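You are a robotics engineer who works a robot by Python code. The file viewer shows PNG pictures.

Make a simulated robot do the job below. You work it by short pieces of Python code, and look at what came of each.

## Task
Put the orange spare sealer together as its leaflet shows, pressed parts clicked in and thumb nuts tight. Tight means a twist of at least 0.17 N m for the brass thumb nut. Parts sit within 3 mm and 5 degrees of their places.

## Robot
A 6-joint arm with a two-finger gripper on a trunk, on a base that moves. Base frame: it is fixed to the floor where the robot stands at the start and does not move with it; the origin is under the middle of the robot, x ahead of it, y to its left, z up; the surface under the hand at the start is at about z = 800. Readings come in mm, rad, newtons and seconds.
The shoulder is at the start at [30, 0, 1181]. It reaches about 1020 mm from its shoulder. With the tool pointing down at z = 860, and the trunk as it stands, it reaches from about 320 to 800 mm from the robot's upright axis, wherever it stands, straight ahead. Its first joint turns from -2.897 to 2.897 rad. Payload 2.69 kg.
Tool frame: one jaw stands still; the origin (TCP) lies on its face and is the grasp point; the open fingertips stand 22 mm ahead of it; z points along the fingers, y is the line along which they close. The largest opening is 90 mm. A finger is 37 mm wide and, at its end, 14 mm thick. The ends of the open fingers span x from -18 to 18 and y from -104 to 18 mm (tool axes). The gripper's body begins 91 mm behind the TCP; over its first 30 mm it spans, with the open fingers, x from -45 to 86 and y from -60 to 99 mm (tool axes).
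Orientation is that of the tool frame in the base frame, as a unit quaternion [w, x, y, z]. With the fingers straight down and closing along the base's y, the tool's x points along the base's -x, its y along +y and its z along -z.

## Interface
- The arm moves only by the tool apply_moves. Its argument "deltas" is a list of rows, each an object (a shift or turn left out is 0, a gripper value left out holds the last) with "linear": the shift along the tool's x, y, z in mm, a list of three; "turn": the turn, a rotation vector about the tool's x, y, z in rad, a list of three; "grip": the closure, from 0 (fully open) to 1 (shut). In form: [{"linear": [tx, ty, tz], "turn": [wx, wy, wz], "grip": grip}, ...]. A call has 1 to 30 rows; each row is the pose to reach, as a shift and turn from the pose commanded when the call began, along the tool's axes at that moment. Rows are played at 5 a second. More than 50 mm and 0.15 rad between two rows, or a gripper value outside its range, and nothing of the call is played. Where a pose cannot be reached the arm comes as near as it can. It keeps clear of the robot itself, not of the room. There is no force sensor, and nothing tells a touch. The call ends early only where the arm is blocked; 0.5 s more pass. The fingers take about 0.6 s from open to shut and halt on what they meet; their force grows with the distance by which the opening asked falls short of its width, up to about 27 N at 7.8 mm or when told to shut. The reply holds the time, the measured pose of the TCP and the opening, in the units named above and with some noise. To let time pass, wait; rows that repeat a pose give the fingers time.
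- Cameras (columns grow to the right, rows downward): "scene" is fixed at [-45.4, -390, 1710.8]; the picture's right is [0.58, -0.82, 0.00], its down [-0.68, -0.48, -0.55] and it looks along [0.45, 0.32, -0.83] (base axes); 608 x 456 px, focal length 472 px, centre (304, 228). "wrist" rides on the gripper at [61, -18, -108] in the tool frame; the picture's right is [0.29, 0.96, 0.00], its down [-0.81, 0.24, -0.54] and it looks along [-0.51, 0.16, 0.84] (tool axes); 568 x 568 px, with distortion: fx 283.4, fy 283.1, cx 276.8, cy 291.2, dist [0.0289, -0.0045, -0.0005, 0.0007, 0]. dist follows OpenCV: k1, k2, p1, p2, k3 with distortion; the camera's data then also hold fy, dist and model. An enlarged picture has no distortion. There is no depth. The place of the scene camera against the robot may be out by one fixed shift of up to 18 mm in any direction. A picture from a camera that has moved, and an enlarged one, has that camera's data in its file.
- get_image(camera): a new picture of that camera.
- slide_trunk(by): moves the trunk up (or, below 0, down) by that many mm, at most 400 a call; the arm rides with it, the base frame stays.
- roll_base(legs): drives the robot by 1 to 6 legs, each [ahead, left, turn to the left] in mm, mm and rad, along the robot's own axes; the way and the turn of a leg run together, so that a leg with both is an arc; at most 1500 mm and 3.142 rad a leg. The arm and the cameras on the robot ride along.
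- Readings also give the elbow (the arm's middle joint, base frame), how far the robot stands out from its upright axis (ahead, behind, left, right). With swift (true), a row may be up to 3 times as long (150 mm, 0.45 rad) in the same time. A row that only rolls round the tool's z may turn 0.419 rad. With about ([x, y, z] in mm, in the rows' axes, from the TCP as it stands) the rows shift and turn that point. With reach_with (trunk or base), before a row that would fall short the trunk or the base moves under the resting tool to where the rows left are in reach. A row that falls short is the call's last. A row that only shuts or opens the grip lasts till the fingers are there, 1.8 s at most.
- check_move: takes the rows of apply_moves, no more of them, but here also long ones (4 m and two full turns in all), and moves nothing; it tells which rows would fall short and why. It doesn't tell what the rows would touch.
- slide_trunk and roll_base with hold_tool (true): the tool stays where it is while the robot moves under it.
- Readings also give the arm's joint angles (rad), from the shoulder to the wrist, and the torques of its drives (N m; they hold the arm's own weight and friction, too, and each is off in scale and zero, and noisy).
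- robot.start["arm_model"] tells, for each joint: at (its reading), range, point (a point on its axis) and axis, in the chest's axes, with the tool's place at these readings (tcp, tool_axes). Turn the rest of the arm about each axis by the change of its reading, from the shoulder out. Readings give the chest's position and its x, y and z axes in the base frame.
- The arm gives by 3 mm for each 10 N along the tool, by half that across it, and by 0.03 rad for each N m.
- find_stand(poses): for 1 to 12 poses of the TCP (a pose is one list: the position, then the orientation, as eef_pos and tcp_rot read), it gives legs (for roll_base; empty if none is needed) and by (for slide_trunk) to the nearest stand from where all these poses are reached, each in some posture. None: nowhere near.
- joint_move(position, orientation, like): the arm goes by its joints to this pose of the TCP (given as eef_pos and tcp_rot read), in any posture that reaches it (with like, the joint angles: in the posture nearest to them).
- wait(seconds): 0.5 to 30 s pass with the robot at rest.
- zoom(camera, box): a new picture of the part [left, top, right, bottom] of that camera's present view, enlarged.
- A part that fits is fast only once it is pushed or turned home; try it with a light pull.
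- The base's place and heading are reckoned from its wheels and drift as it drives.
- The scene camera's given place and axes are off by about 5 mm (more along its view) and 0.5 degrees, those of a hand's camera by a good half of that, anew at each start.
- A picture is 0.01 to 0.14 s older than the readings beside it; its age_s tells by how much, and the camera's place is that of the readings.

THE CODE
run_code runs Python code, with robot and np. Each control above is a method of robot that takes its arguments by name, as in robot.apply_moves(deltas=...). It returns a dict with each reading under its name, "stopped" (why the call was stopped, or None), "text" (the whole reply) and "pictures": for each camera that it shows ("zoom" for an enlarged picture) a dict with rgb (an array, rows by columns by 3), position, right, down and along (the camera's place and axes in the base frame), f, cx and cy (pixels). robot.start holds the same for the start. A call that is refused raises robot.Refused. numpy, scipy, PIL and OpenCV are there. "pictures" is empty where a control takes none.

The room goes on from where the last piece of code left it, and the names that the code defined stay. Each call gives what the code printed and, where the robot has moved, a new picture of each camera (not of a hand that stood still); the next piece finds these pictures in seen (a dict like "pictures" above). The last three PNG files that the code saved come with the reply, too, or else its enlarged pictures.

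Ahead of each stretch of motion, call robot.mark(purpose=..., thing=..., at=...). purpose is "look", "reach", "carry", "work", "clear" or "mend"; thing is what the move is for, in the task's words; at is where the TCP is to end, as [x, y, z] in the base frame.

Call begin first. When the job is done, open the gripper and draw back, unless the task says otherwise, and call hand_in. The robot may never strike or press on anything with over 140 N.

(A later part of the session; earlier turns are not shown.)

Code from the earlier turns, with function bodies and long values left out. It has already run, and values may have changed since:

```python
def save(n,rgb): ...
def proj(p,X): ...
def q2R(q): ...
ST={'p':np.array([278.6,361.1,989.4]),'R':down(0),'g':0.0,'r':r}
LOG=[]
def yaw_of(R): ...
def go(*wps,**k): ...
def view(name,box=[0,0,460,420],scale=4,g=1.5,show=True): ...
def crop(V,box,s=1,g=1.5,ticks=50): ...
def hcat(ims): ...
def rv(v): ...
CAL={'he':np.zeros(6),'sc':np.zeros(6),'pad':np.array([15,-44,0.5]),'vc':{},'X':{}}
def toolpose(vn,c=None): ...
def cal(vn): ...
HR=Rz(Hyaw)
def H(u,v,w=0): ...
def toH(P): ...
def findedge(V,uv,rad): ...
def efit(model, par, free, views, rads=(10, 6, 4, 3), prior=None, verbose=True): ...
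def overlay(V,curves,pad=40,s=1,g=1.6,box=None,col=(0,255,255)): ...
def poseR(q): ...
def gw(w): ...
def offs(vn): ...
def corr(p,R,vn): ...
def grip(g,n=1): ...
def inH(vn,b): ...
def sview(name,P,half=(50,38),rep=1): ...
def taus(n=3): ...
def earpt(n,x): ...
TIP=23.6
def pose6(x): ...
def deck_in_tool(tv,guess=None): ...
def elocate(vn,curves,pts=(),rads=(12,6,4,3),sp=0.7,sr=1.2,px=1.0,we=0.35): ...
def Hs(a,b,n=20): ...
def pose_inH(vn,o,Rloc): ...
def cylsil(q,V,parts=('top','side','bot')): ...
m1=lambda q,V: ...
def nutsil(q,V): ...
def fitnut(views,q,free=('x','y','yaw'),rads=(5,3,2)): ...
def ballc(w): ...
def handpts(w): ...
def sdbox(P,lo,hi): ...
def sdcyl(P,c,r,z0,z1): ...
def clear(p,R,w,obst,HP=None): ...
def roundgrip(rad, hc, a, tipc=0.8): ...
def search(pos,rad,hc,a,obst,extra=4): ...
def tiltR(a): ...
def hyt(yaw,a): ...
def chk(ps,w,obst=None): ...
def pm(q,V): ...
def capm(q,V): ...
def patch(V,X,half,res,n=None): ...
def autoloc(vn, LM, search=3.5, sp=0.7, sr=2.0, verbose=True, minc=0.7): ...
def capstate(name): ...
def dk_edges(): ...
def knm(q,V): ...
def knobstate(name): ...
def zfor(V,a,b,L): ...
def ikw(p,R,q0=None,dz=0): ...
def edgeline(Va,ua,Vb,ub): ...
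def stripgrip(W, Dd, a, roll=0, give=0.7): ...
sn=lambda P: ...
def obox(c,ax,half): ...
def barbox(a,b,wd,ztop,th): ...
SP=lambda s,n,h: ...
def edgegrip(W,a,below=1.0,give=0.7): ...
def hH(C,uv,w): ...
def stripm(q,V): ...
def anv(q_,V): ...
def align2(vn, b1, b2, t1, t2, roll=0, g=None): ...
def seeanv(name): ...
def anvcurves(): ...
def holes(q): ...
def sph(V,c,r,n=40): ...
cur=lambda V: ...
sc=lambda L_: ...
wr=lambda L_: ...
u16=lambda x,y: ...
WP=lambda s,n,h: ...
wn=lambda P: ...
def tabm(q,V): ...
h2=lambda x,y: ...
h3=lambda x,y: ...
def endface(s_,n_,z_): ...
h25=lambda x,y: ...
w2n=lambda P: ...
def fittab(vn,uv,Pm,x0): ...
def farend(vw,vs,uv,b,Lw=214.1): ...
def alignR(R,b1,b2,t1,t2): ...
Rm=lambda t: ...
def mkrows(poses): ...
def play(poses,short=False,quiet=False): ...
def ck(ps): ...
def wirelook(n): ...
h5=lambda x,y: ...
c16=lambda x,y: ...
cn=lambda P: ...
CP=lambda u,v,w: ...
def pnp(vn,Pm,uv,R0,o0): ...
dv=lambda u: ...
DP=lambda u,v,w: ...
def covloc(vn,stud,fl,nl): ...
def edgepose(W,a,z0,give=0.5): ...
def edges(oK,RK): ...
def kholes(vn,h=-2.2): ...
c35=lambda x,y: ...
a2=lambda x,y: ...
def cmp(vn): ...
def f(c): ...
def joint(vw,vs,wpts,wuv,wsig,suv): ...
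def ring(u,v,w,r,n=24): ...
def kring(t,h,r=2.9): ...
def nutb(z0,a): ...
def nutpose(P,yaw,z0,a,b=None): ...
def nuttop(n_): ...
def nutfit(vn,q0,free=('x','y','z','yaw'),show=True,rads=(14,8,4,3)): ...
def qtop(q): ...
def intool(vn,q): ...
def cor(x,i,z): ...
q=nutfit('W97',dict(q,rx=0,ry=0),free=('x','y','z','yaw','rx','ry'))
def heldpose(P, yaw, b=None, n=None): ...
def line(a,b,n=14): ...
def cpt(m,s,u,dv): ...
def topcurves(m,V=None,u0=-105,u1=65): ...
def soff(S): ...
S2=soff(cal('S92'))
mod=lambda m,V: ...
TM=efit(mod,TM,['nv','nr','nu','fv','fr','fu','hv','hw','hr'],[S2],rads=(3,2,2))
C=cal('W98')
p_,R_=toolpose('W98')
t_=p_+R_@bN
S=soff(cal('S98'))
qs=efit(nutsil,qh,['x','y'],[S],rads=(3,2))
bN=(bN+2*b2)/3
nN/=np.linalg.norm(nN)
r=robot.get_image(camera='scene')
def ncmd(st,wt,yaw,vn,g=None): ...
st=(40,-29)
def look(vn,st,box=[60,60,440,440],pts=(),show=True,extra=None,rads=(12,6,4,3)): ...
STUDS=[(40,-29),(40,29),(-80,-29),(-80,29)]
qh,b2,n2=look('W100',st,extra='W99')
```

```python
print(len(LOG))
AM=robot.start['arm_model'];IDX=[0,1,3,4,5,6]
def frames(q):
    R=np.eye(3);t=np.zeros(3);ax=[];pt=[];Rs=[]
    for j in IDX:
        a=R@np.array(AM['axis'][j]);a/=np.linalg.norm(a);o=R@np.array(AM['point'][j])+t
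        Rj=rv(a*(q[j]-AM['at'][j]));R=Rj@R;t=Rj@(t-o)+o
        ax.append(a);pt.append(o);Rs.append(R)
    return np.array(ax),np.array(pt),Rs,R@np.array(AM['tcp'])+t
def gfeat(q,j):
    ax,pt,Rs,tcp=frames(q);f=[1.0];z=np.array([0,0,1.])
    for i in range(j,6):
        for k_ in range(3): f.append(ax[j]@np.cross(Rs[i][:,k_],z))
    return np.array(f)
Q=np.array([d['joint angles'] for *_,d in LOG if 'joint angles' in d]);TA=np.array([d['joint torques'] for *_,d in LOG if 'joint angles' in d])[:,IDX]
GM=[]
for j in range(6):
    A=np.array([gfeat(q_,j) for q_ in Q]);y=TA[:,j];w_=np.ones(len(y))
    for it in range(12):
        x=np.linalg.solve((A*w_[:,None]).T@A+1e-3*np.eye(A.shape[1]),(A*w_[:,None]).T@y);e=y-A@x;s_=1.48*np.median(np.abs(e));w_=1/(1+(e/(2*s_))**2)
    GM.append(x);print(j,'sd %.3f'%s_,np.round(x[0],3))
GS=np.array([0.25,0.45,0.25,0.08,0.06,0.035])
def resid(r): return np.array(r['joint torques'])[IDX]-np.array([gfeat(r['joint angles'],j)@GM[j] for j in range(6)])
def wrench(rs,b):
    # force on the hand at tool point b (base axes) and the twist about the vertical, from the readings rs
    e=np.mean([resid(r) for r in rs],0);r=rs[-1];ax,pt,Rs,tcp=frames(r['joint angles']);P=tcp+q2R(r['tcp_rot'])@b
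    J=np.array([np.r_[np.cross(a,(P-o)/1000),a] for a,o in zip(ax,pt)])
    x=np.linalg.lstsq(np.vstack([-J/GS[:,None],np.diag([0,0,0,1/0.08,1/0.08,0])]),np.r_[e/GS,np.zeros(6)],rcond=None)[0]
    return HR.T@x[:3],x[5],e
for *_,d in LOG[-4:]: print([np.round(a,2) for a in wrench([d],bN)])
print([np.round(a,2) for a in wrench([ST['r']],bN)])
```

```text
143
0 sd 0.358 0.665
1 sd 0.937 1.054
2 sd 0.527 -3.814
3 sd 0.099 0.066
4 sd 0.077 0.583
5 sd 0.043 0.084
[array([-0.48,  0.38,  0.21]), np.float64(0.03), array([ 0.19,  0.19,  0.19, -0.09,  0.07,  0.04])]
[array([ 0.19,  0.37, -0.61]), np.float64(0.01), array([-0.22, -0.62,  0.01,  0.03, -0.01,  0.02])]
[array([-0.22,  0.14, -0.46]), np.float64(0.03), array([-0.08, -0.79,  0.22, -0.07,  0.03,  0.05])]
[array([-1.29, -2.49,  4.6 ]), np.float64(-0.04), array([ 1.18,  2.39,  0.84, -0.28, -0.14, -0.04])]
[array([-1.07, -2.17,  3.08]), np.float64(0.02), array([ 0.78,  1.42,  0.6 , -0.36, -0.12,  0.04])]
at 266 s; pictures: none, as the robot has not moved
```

```python
r=grip(gw(28.5))
qh,b2,n2=look('W101',st,extra='W100');print([np.round(a,2) for a in wrench([r],bN)])
S=soff(sview('S101',H(40,-29,85),half=(40,40)));qs=efit(nutsil,dict(qh,x=H(*st,0)[0],y=H(*st,0)[1]),['z'],[S],rads=(5,3,2));print('scene',toH(qtop(qs)).round(2))
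save('b.png',overlay(S,nutsil(qs,S),s=8,g=1.8,box=[180,190,300,310]))
```

```text
t 266.3 pos [285.9 188.7 899.3] err [-0.442  0.409 -0.608] rot err mrad [-3.  0.  1.] yaw -147.90 open 28.7 stop None
view corr [-0.152 -0.248  0.747  0.584  3.35  -0.607] edges px [-0.3, 0.7, None, 0.9, -0.2, 1.0, None, -0.7, 0.0, -0.9] pts []
{'x': 281.59, 'y': 194.77, 'z': 875.56, 'yaw': -148.54, 'rx': -0.1, 'ry': 0.63} n 64 med px 0.21
top centre in tool [  0.47 -12.27  12.2 ] pad edge z 15.71 gap 0.79 axis [-0.017  0.303 -0.953] flat off -0.6
top [ 39.69 -29.19  86.53] by grip [ 40.28 -28.36  85.44]
[array([0.24, 0.55, 0.23]), np.float64(-0.0), array([-0.61, -0.37,  0.47, -0.03, -0.01,  0.03])]
{'z': 874.57} n 24 med px 1.05
scene [ 40.08 -29.07  85.54]
at 266 s; pictures: scene, wrist, a.png, b.png
```

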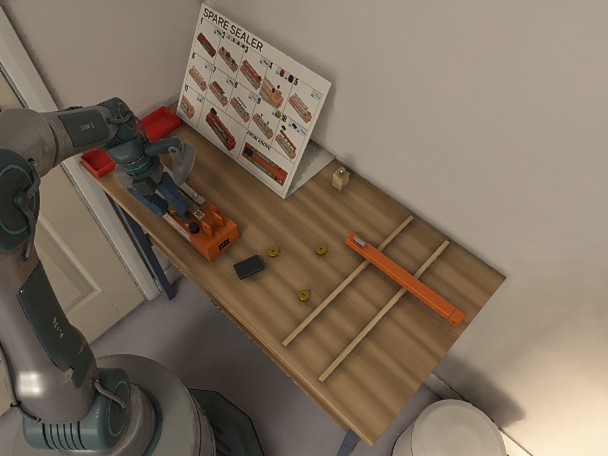

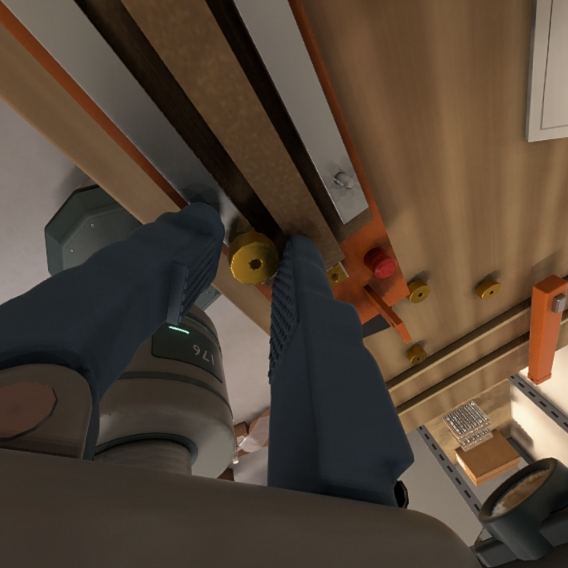

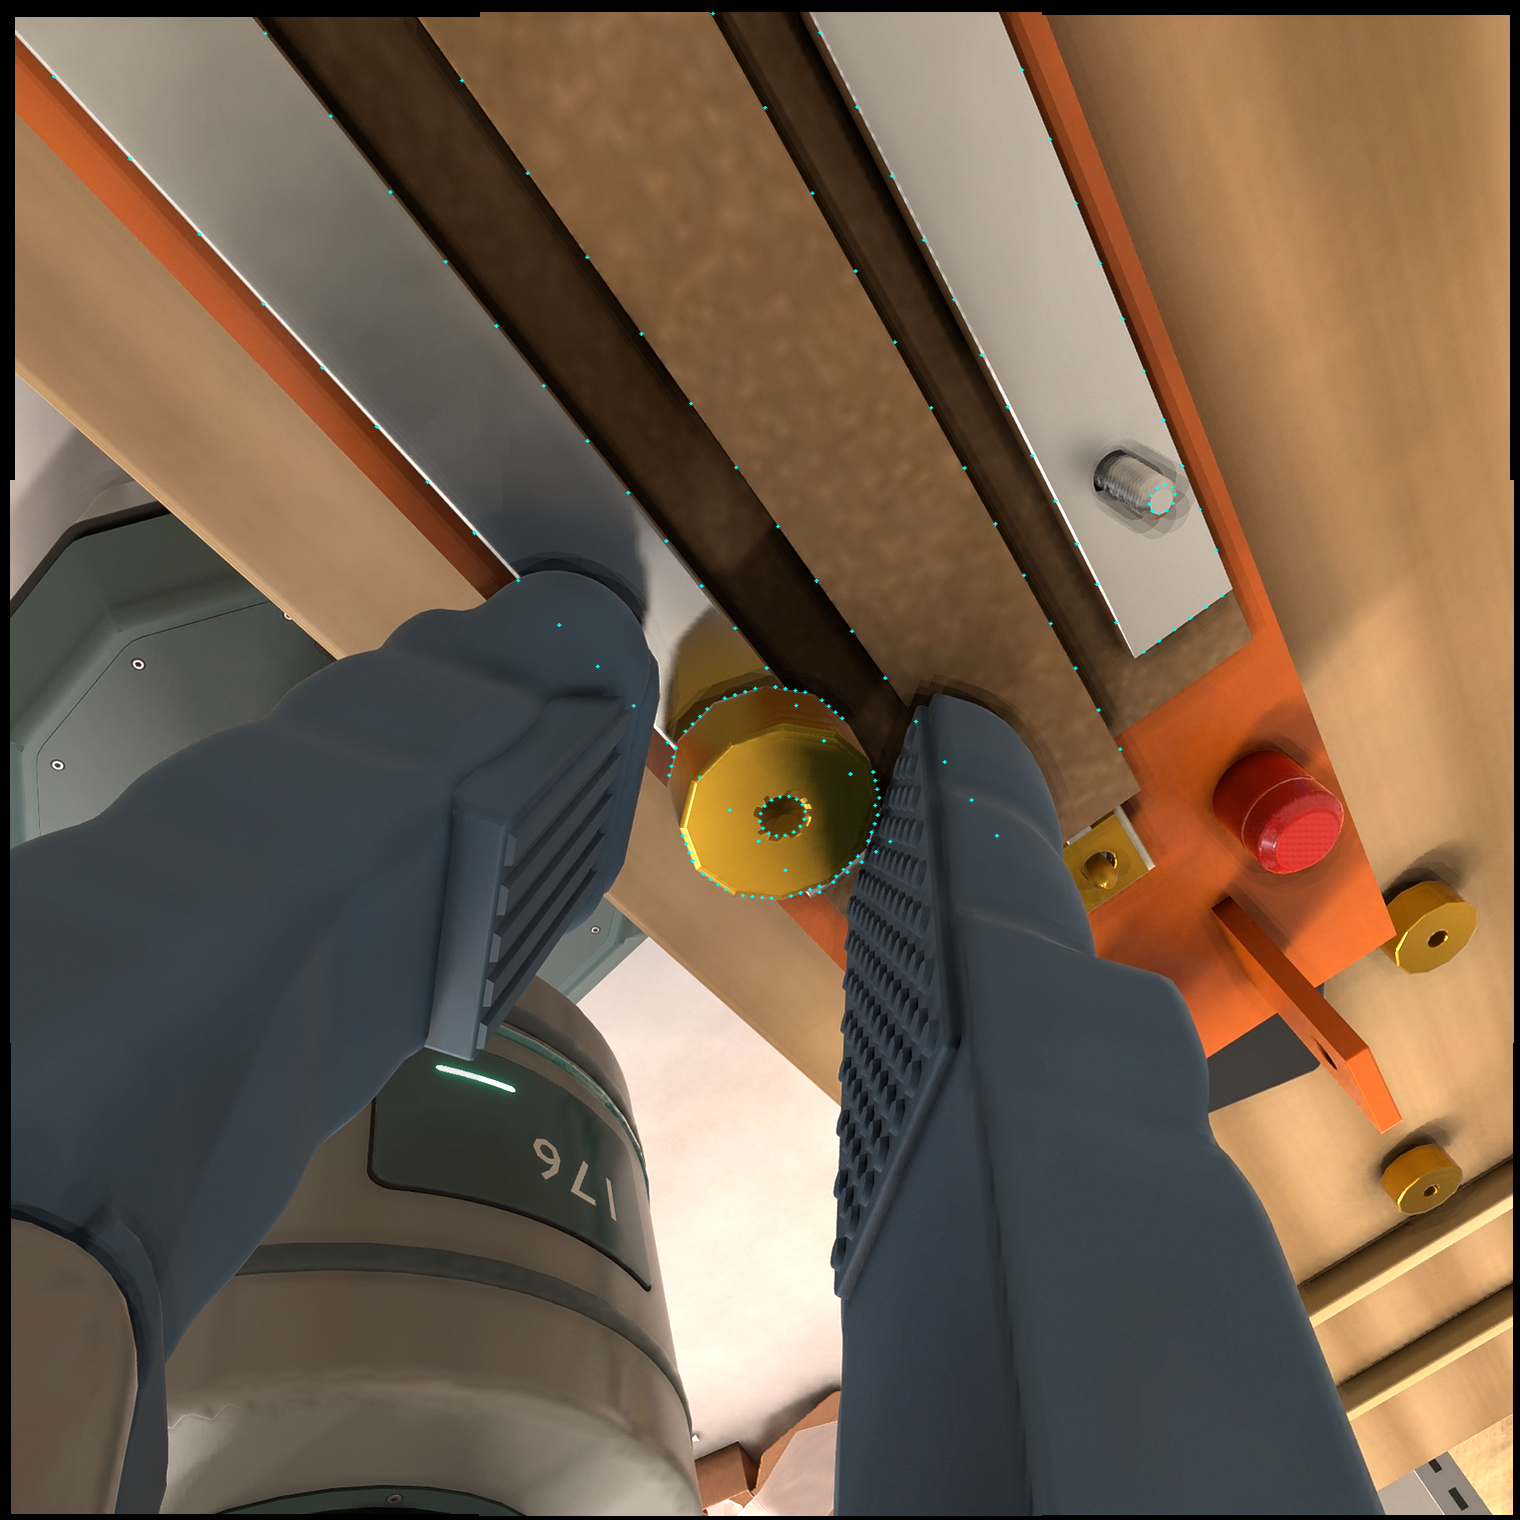

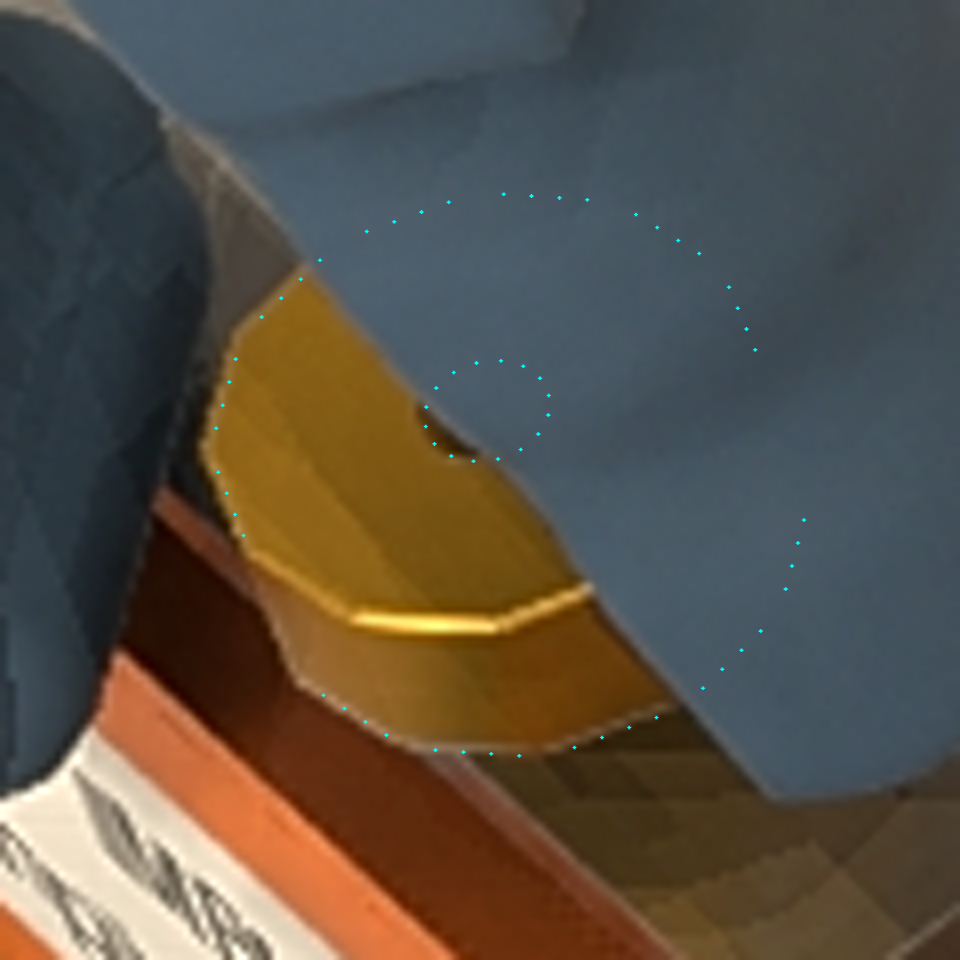

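```python
RA=12.5
def spose(st,T_,yaw,z0,a,gap=0.0,xo=0.0):
    p_,R_=nutpose(H(*st,T_),yaw,z0,a);return p_+R_[:,1]*gap-R_[:,0]*xo,R_
p_,R_=spose(st,86.4,211.5,17.2,RA);w_=edgepose(24,RA,17.2);print(w_,toH(p_+R_@[0,0,TIP]),toH(p_+R_@np.r_[0,ballc(w_[0]+0.8)]))
OC=offs('W101')[0];print(OC, offs('W100')[0], offs('W99')[0],offs('W98')[0])
OC=np.array([-0.7,0.2,0.3])
def scmd(st,T_,yaw,z0,a,g=None,gap=0.0,xo=0.0):
    p_,R_=spose(st,T_,yaw,z0,a,gap,xo);return p_-OC,R_,g
go(scmd(st,86.4,211.5,17.2,RA,gap=0.2),v=3,w=0.04)
qh,b2,n2=look('W102',st,extra='W101',show=False);print(offs('W102')[0])
```

```text
(np.float64(21.9), np.float64(25.5)) [ 50.353 -20.516  80.152] [ 23.021 -42.913  88.463]
[-0.914 -0.6    0.989] [-1.752  0.281  2.467] [-1.551 -0.281  1.536] [-1.237 -0.199  1.607]
t 267.4 pos [285.9 185.8 903.4] err [-0.877 -1.139  1.435] rot err mrad [1. 2. 4.] yaw -148.23 open 28.7 stop None
   q [-0.555, 0.18, 0.0, 2.047, -0.272, 0.932, -2.972] tau [0.54, -18.51, -1.3, -11.71, -0.16, 0.04, 0.09] chest [-139.6, 0.7, 940.3]
view corr [-0.334 -0.062 -0.242  0.132  2.044 -0.399] edges px [-0.2, 0.4, None, 0.8, -0.2, 1.0, None, -0.3, 0.1, -0.9] pts []
{'x': 281.6, 'y': 194.83, 'z': 875.61, 'yaw': -148.47, 'rx': -0.34, 'ry': 0.44} n 64 med px 0.15
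top centre in tool [  1.41 -12.8   14.85] pad edge z 18.36 gap 1.33 axis [-0.01   0.219 -0.976] flat off -0.1
top [ 39.64 -29.14  86.59] by grip [ 40.71 -29.12  88.11]
[-1.485 -0.859  0.895]
at 267 s; pictures: scene, wrist, 1858_zoom.png, 1859_zoom.png, 1860_zoom.png
```

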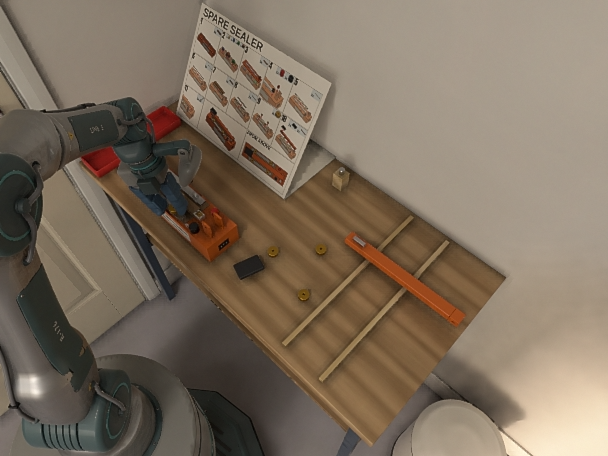

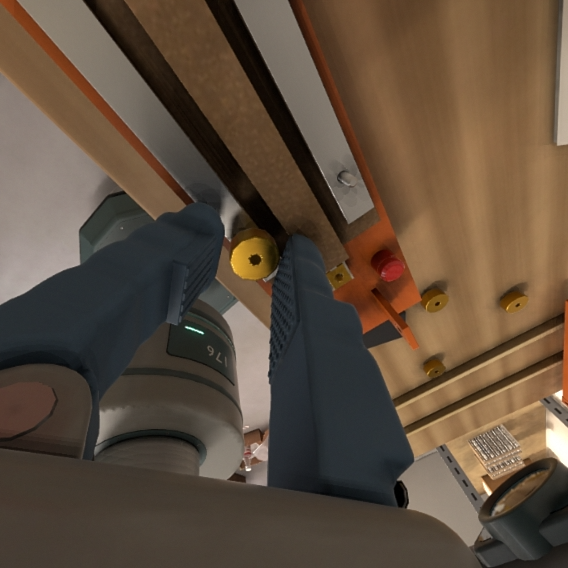

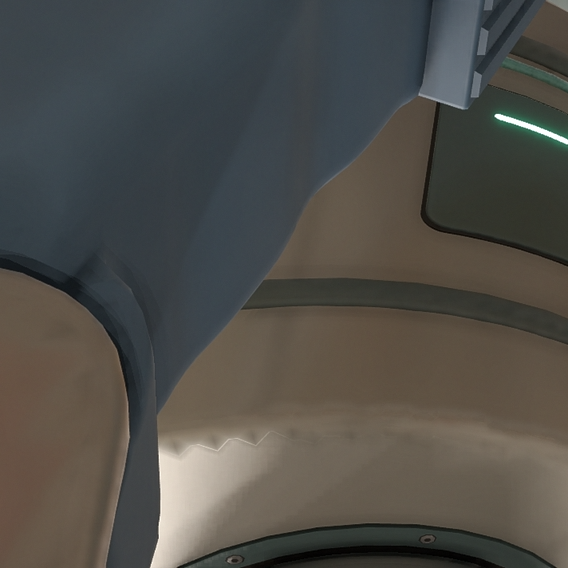

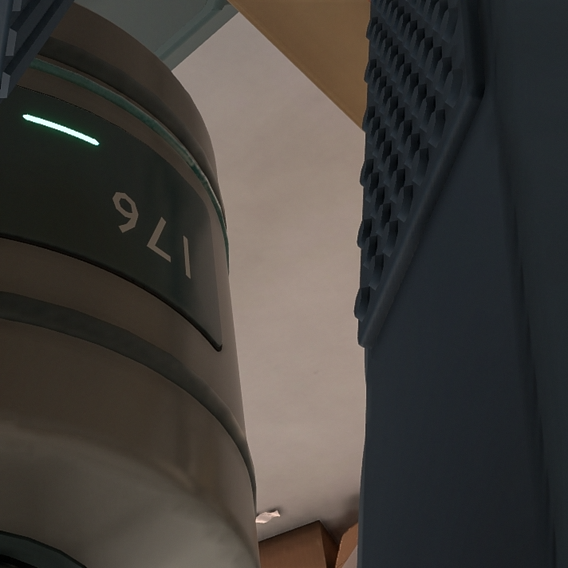

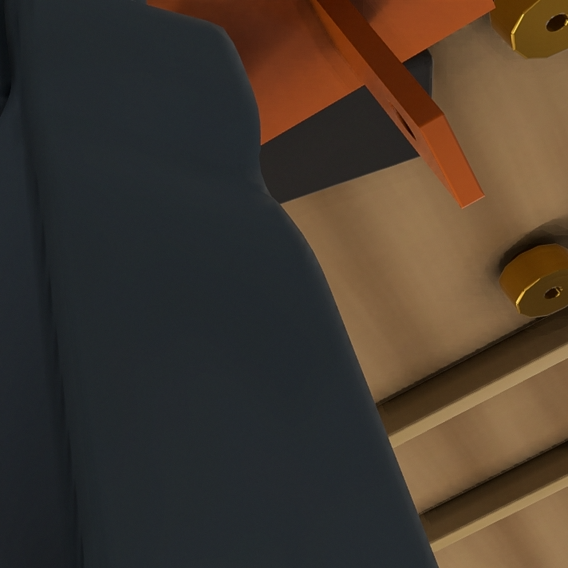

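```python
OC=np.array([-1.3,-0.4,0.9]);st=(39.8,-29.1)
def arc(st,y0,y1,T0,T1,z0,a,g,ease=(True,True),step=0.146,gap=0.0,xo=0.0):
    tot=np.radians(abs(y1-y0));ea=[1.5 if e else 0 for e in ease]
    n=int(np.ceil(tot/step+sum(ea)/2));v=tot/(n-sum(ea)/2);out=[]
    for k_ in range(1,n+1):
        t=k_
        s=v*(t*t/(2*ea[0]) if t<ea[0] else t-ea[0]/2)
        if n-t<ea[1]: s=tot-v*(n-t)**2/(2*ea[1])
        f=s/tot;out.append(scmd(st,T0+(T1-T0)*f,y0+(y1-y0)*f,z0,a,g,gap,xo))
    return out
def load(r=None,n=0):
    rs=[ST['r'] if r is None else r]
    for i in range(n): rs.append(robot.wait(seconds=0.5))
    F_,M_,e=wrench(rs,nutb(17,RA));print('force (u,v,w)',F_.round(1),'twist %.3f'%M_,'J7 %.3f'%e[5]);return F_,M_
c=scmd(st,86.4,211.5,17.2,RA,gw(28.5),xo=0.8)
play([c,(c[0],c[1],gw(18.5))]);load()
ps=arc(st,211.5,100,86.0,85.6,17.2,RA,gw(18.5),xo=0.8);ck(ps);play(ps);load()
qh,b2,n2=look('W103',(40,-29));print(offs('W103')[0])
```

```text
t 268.3 pos [284.8 185.1 905.7] err [-1.721 -2.399  4.379] rot err mrad [5. 3. 2.] yaw -148.38 open 18.0 stop None
   q [-0.555, 0.18, 0.0, 2.04, -0.264, 0.937, -2.981] tau [0.9, -14.0, -1.36, -8.89, -0.01, -0.28, 0.05] chest [-140.2, 0.3, 940.4]
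force (u,v,w) [ 0.2 -0.7  9.2] twist -0.025 J7 -0.033
15 every row is in reach
t 271.7 pos [273.4 193.3 905. ] err [-1.188 -1.025  4.479] rot err mrad [ 1. -3.  2.] yaw 100.13 open 17.4 stop None
   q [-0.435, 0.274, 0.0, 1.906, 0.061, 1.166, -1.342] tau [1.89, -14.76, -1.36, -8.54, -0.41, -0.41, 0.08] chest [-140.2, 0.5, 940.3]
force (u,v,w) [-1.3 -1.8 11.7] twist -0.006 J7 -0.002
view corr [0.431 0.086 0.464 1.553 0.382 1.81 ] edges px [-0.2, 0.4, -0.6, 0.6, -0.3, 0.4, None, -0.3, -0.1, -1.5] pts []
{'x': 277.97, 'y': 199.19, 'z': 871.93, 'yaw': 107.01, 'rx': 3.39, 'ry': -7.26} n 33 med px 0.75
top centre in tool [ -3.11 -11.09  21.73] pad edge z 25.24 gap -0.39 axis [ 0.114  0.139 -0.984] flat off 6.8
top [ 36.61 -32.24  82.8 ] by grip [ 39.59 -28.86  90.68]
[-1.236 -0.415  4.895]
at 272 s; pictures: scene, wrist, a.png
```

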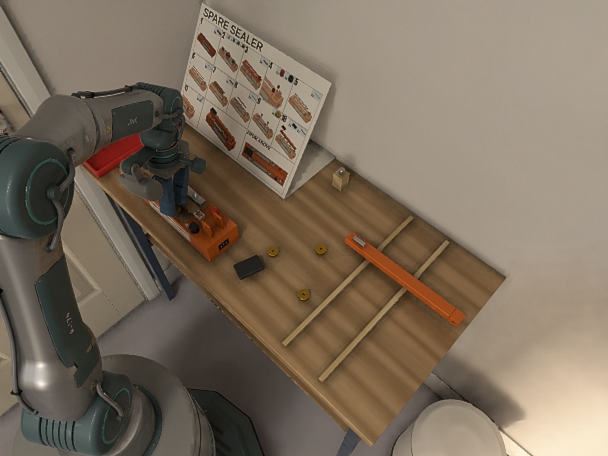

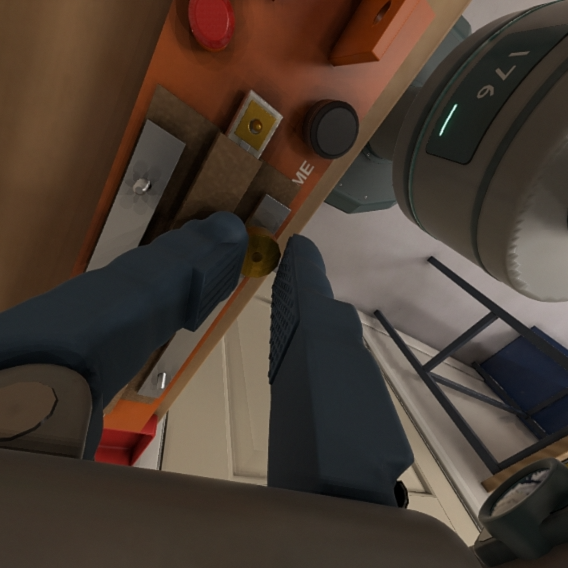

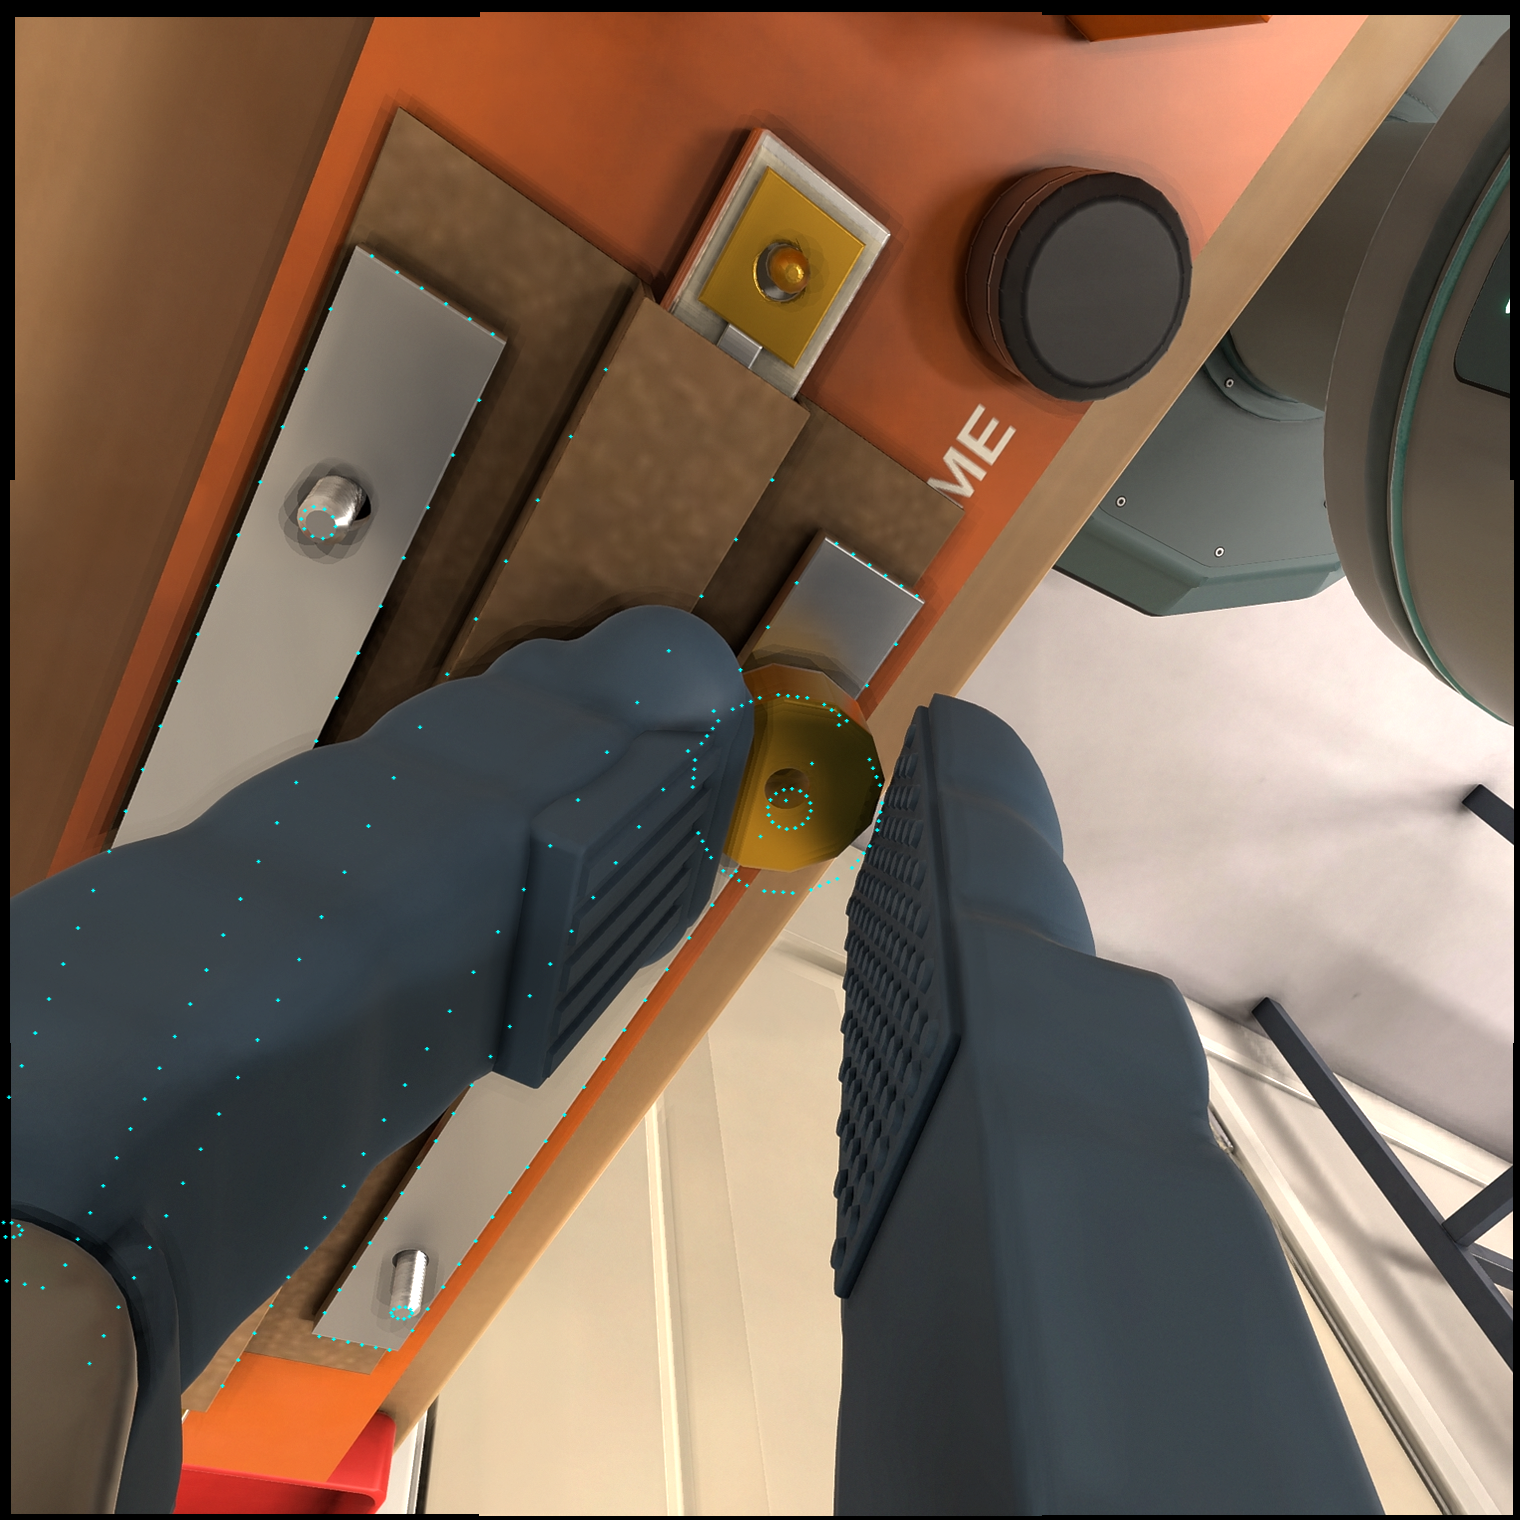

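```python
def nfit(vn,T_=86,yaw=None,free=('x','y','z','yaw'),st_=None,show=True,box=[620,600,960,940]):
    C=cal(vn);p_,R_=toolpose(vn);t_=H(*(st if st_ is None else st_),T_);best=None
    for dy in ((0,10,20) if yaw is None else (0,)):
        qq=efit(nutsil,dict(x=t_[0],y=t_[1],z=t_[2]-10,h=10,r=12,yaw=(yaw_of(R_) if yaw is None else yaw)+dy),list(free),[C],rads=(8,5,3,3),verbose=False)
        e=[]
        for c in nutsil(qq,C):
            uv=proj(C,c);t,n,ok=findedge(C,uv,4);e+=list(np.abs(((uv-t)*n).sum(1))[ok])
        if best is None or np.mean(e)<best[0]: best=(np.mean(e),qq,len(e))
    qq=best[1];b=R_.T@(qtop(qq)-p_);a=np.degrees(np.arccos(-R_[2,2]))
    print('nut top',toH(qtop(qq)).round(2),'in tool',b.round(2),'pad edge z %.2f gap %.2f'%(b[2]+12*np.sin(np.radians(a)),-b[1]-12*np.cos(np.radians(a))),'yaw mod 30 %.1f'%(qq['yaw']%30),'flat off %.1f'%((qq['yaw']-yaw_of(R_)+15)%30-15),'err %.2f n %d'%(best[0],best[2]))
    if show: save('a.png',hcat([overlay(C,nutsil(qq,C),s=2.5,g=1.9,box=box),crop(C,box,2.5,1.9)]))
    return qq
qq=nfit('W103');nfit('W102',show=False)
S=soff(sview('S103',H(40,-29,85),half=(40,40)));save('b.png',crop(S,[100,100,400,400],4,1.8))
```

```text
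nut top [ 40.25 -29.02  86.  ] in tool [  1.33 -12.3   18.18] pad edge z 20.74 gap 0.57 yaw mod 30 12.0 flat off 1.7 err 0.54 n 51
nut top [ 39.6  -29.13  86.56] in tool [  1.44 -12.82  14.87] pad edge z 17.44 gap 1.10 yaw mod 30 1.5 flat off -0.1 err 0.52 n 64
at 272 s; pictures: a.png, b.png
```

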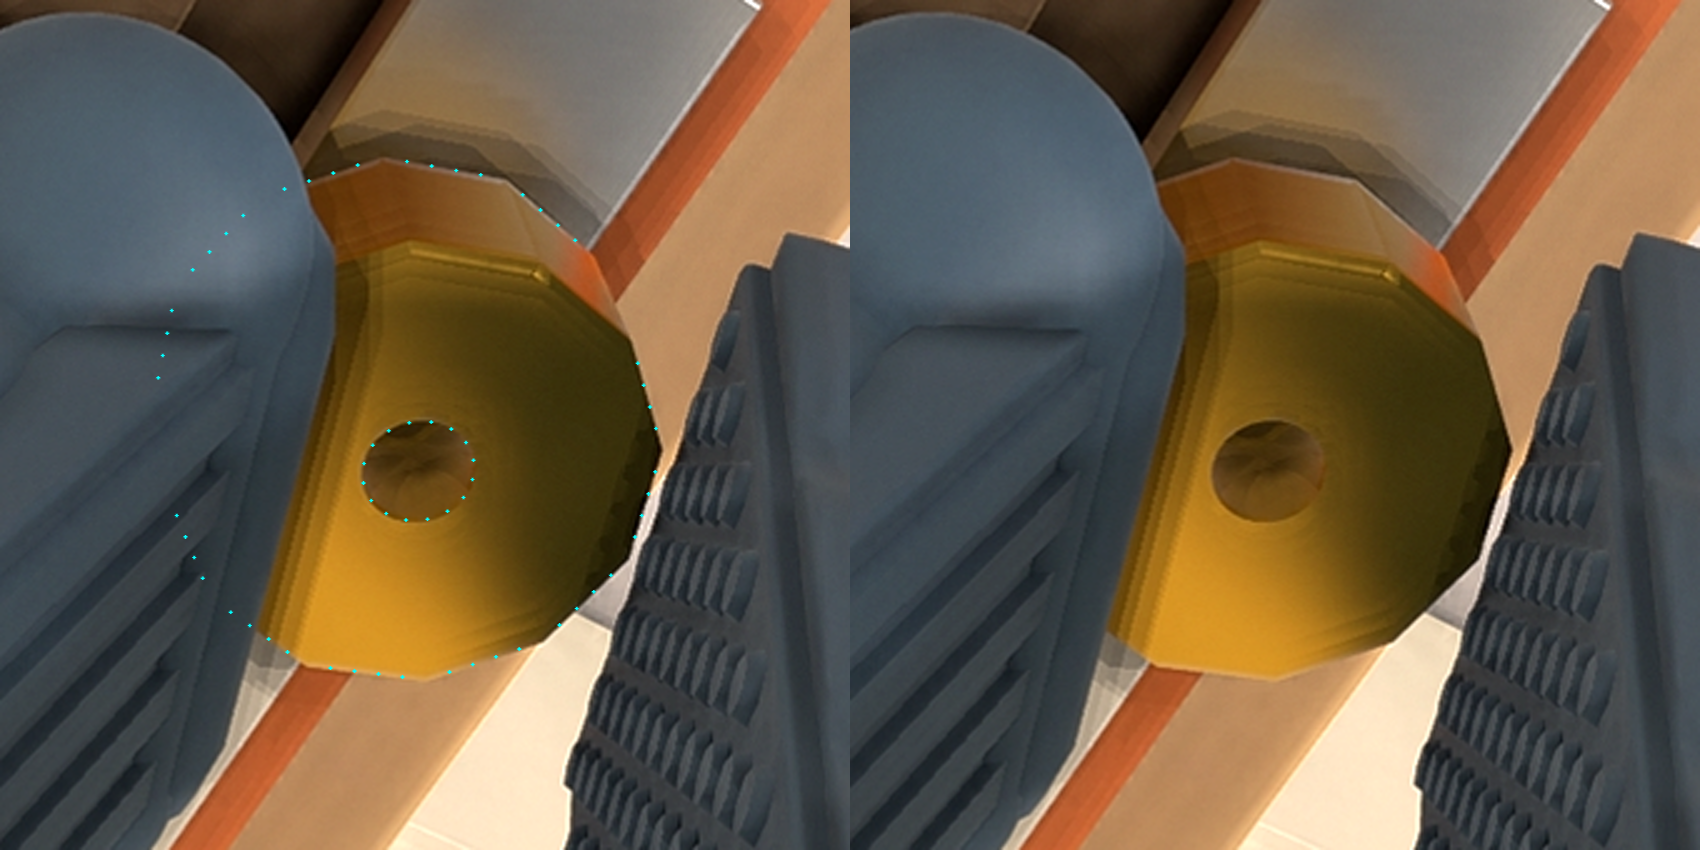

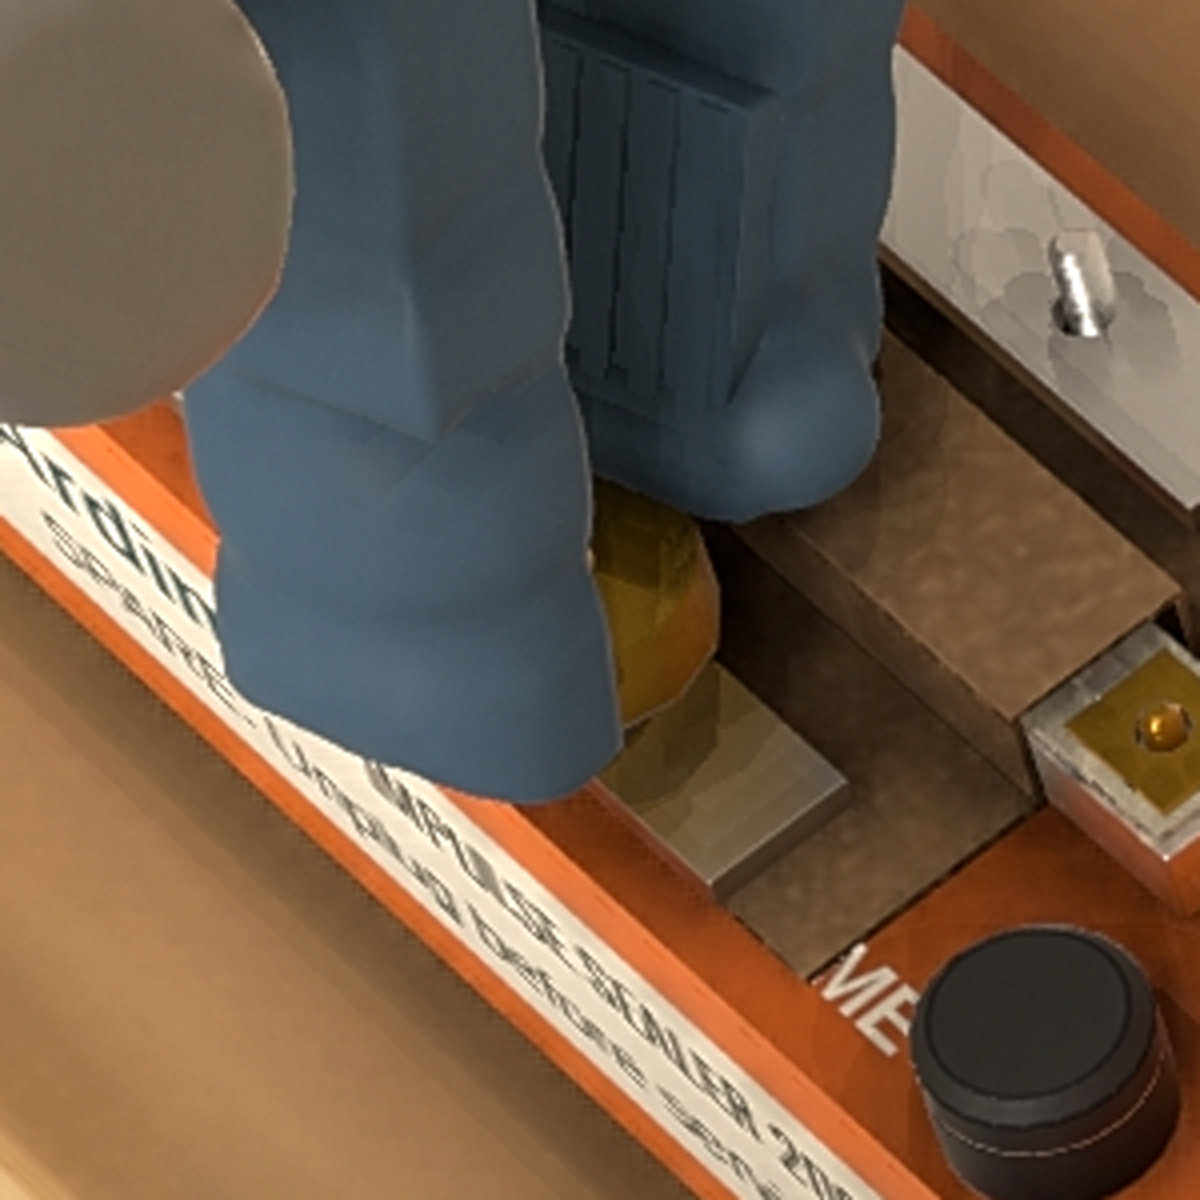

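```python
ps=arc(st,100,-128,85.6,85.2,17.2,RA,gw(18.5),xo=0.8,step=0.148);ck(ps);play(ps);load()
def look2(vn,T_,box=[60,60,440,460],extra=None,**k_):
    view(vn,box=box,scale=4,show=False)
    elocate(vn,topcurves(TM),(),sp=1.2,sr=2.5);print('offs',offs(vn)[0].round(2))
    return nfit(vn,T_,**k_)
qq=look2('W104',85)
S=soff(sview('S104',H(40,-29,85),half=(40,40)));save('b.png',crop(S,[100,100,400,400],4,1.8))
```

```text
29 every row is in reach
t 277.8 pos [286.8 187.5 904.6] err [-2.109 -1.748  4.479] rot err mrad [ 6.  2. -2.] yaw -128.13 open 17.4 stop None
   q [-0.548, 0.147, 0.0, 2.086, -0.267, 0.848, 2.955] tau [0.07, -13.0, -1.51, -8.44, 0.08, -0.59, 0.13] chest [-140.0, 0.3, 940.6]
force (u,v,w) [ 1.6 -1.  11.1] twist 0.014 J7 0.047
view corr [-0.059  0.332 -0.342  0.344  0.818  2.234] edges px [-0.3, 0.7, None, 0.2, -0.3, 0.7, None, -0.2, 0.7, -0.7] pts []
offs [-1.8  -0.88  4.78]
nut top [ 39.71 -29.28  85.61] in tool [  1.42 -12.46  18.04] pad edge z 20.57 gap 0.73 yaw mod 30 27.1 flat off 5.1 err 0.43 n 48
at 278 s; pictures: scene, wrist, a.png, b.png
```

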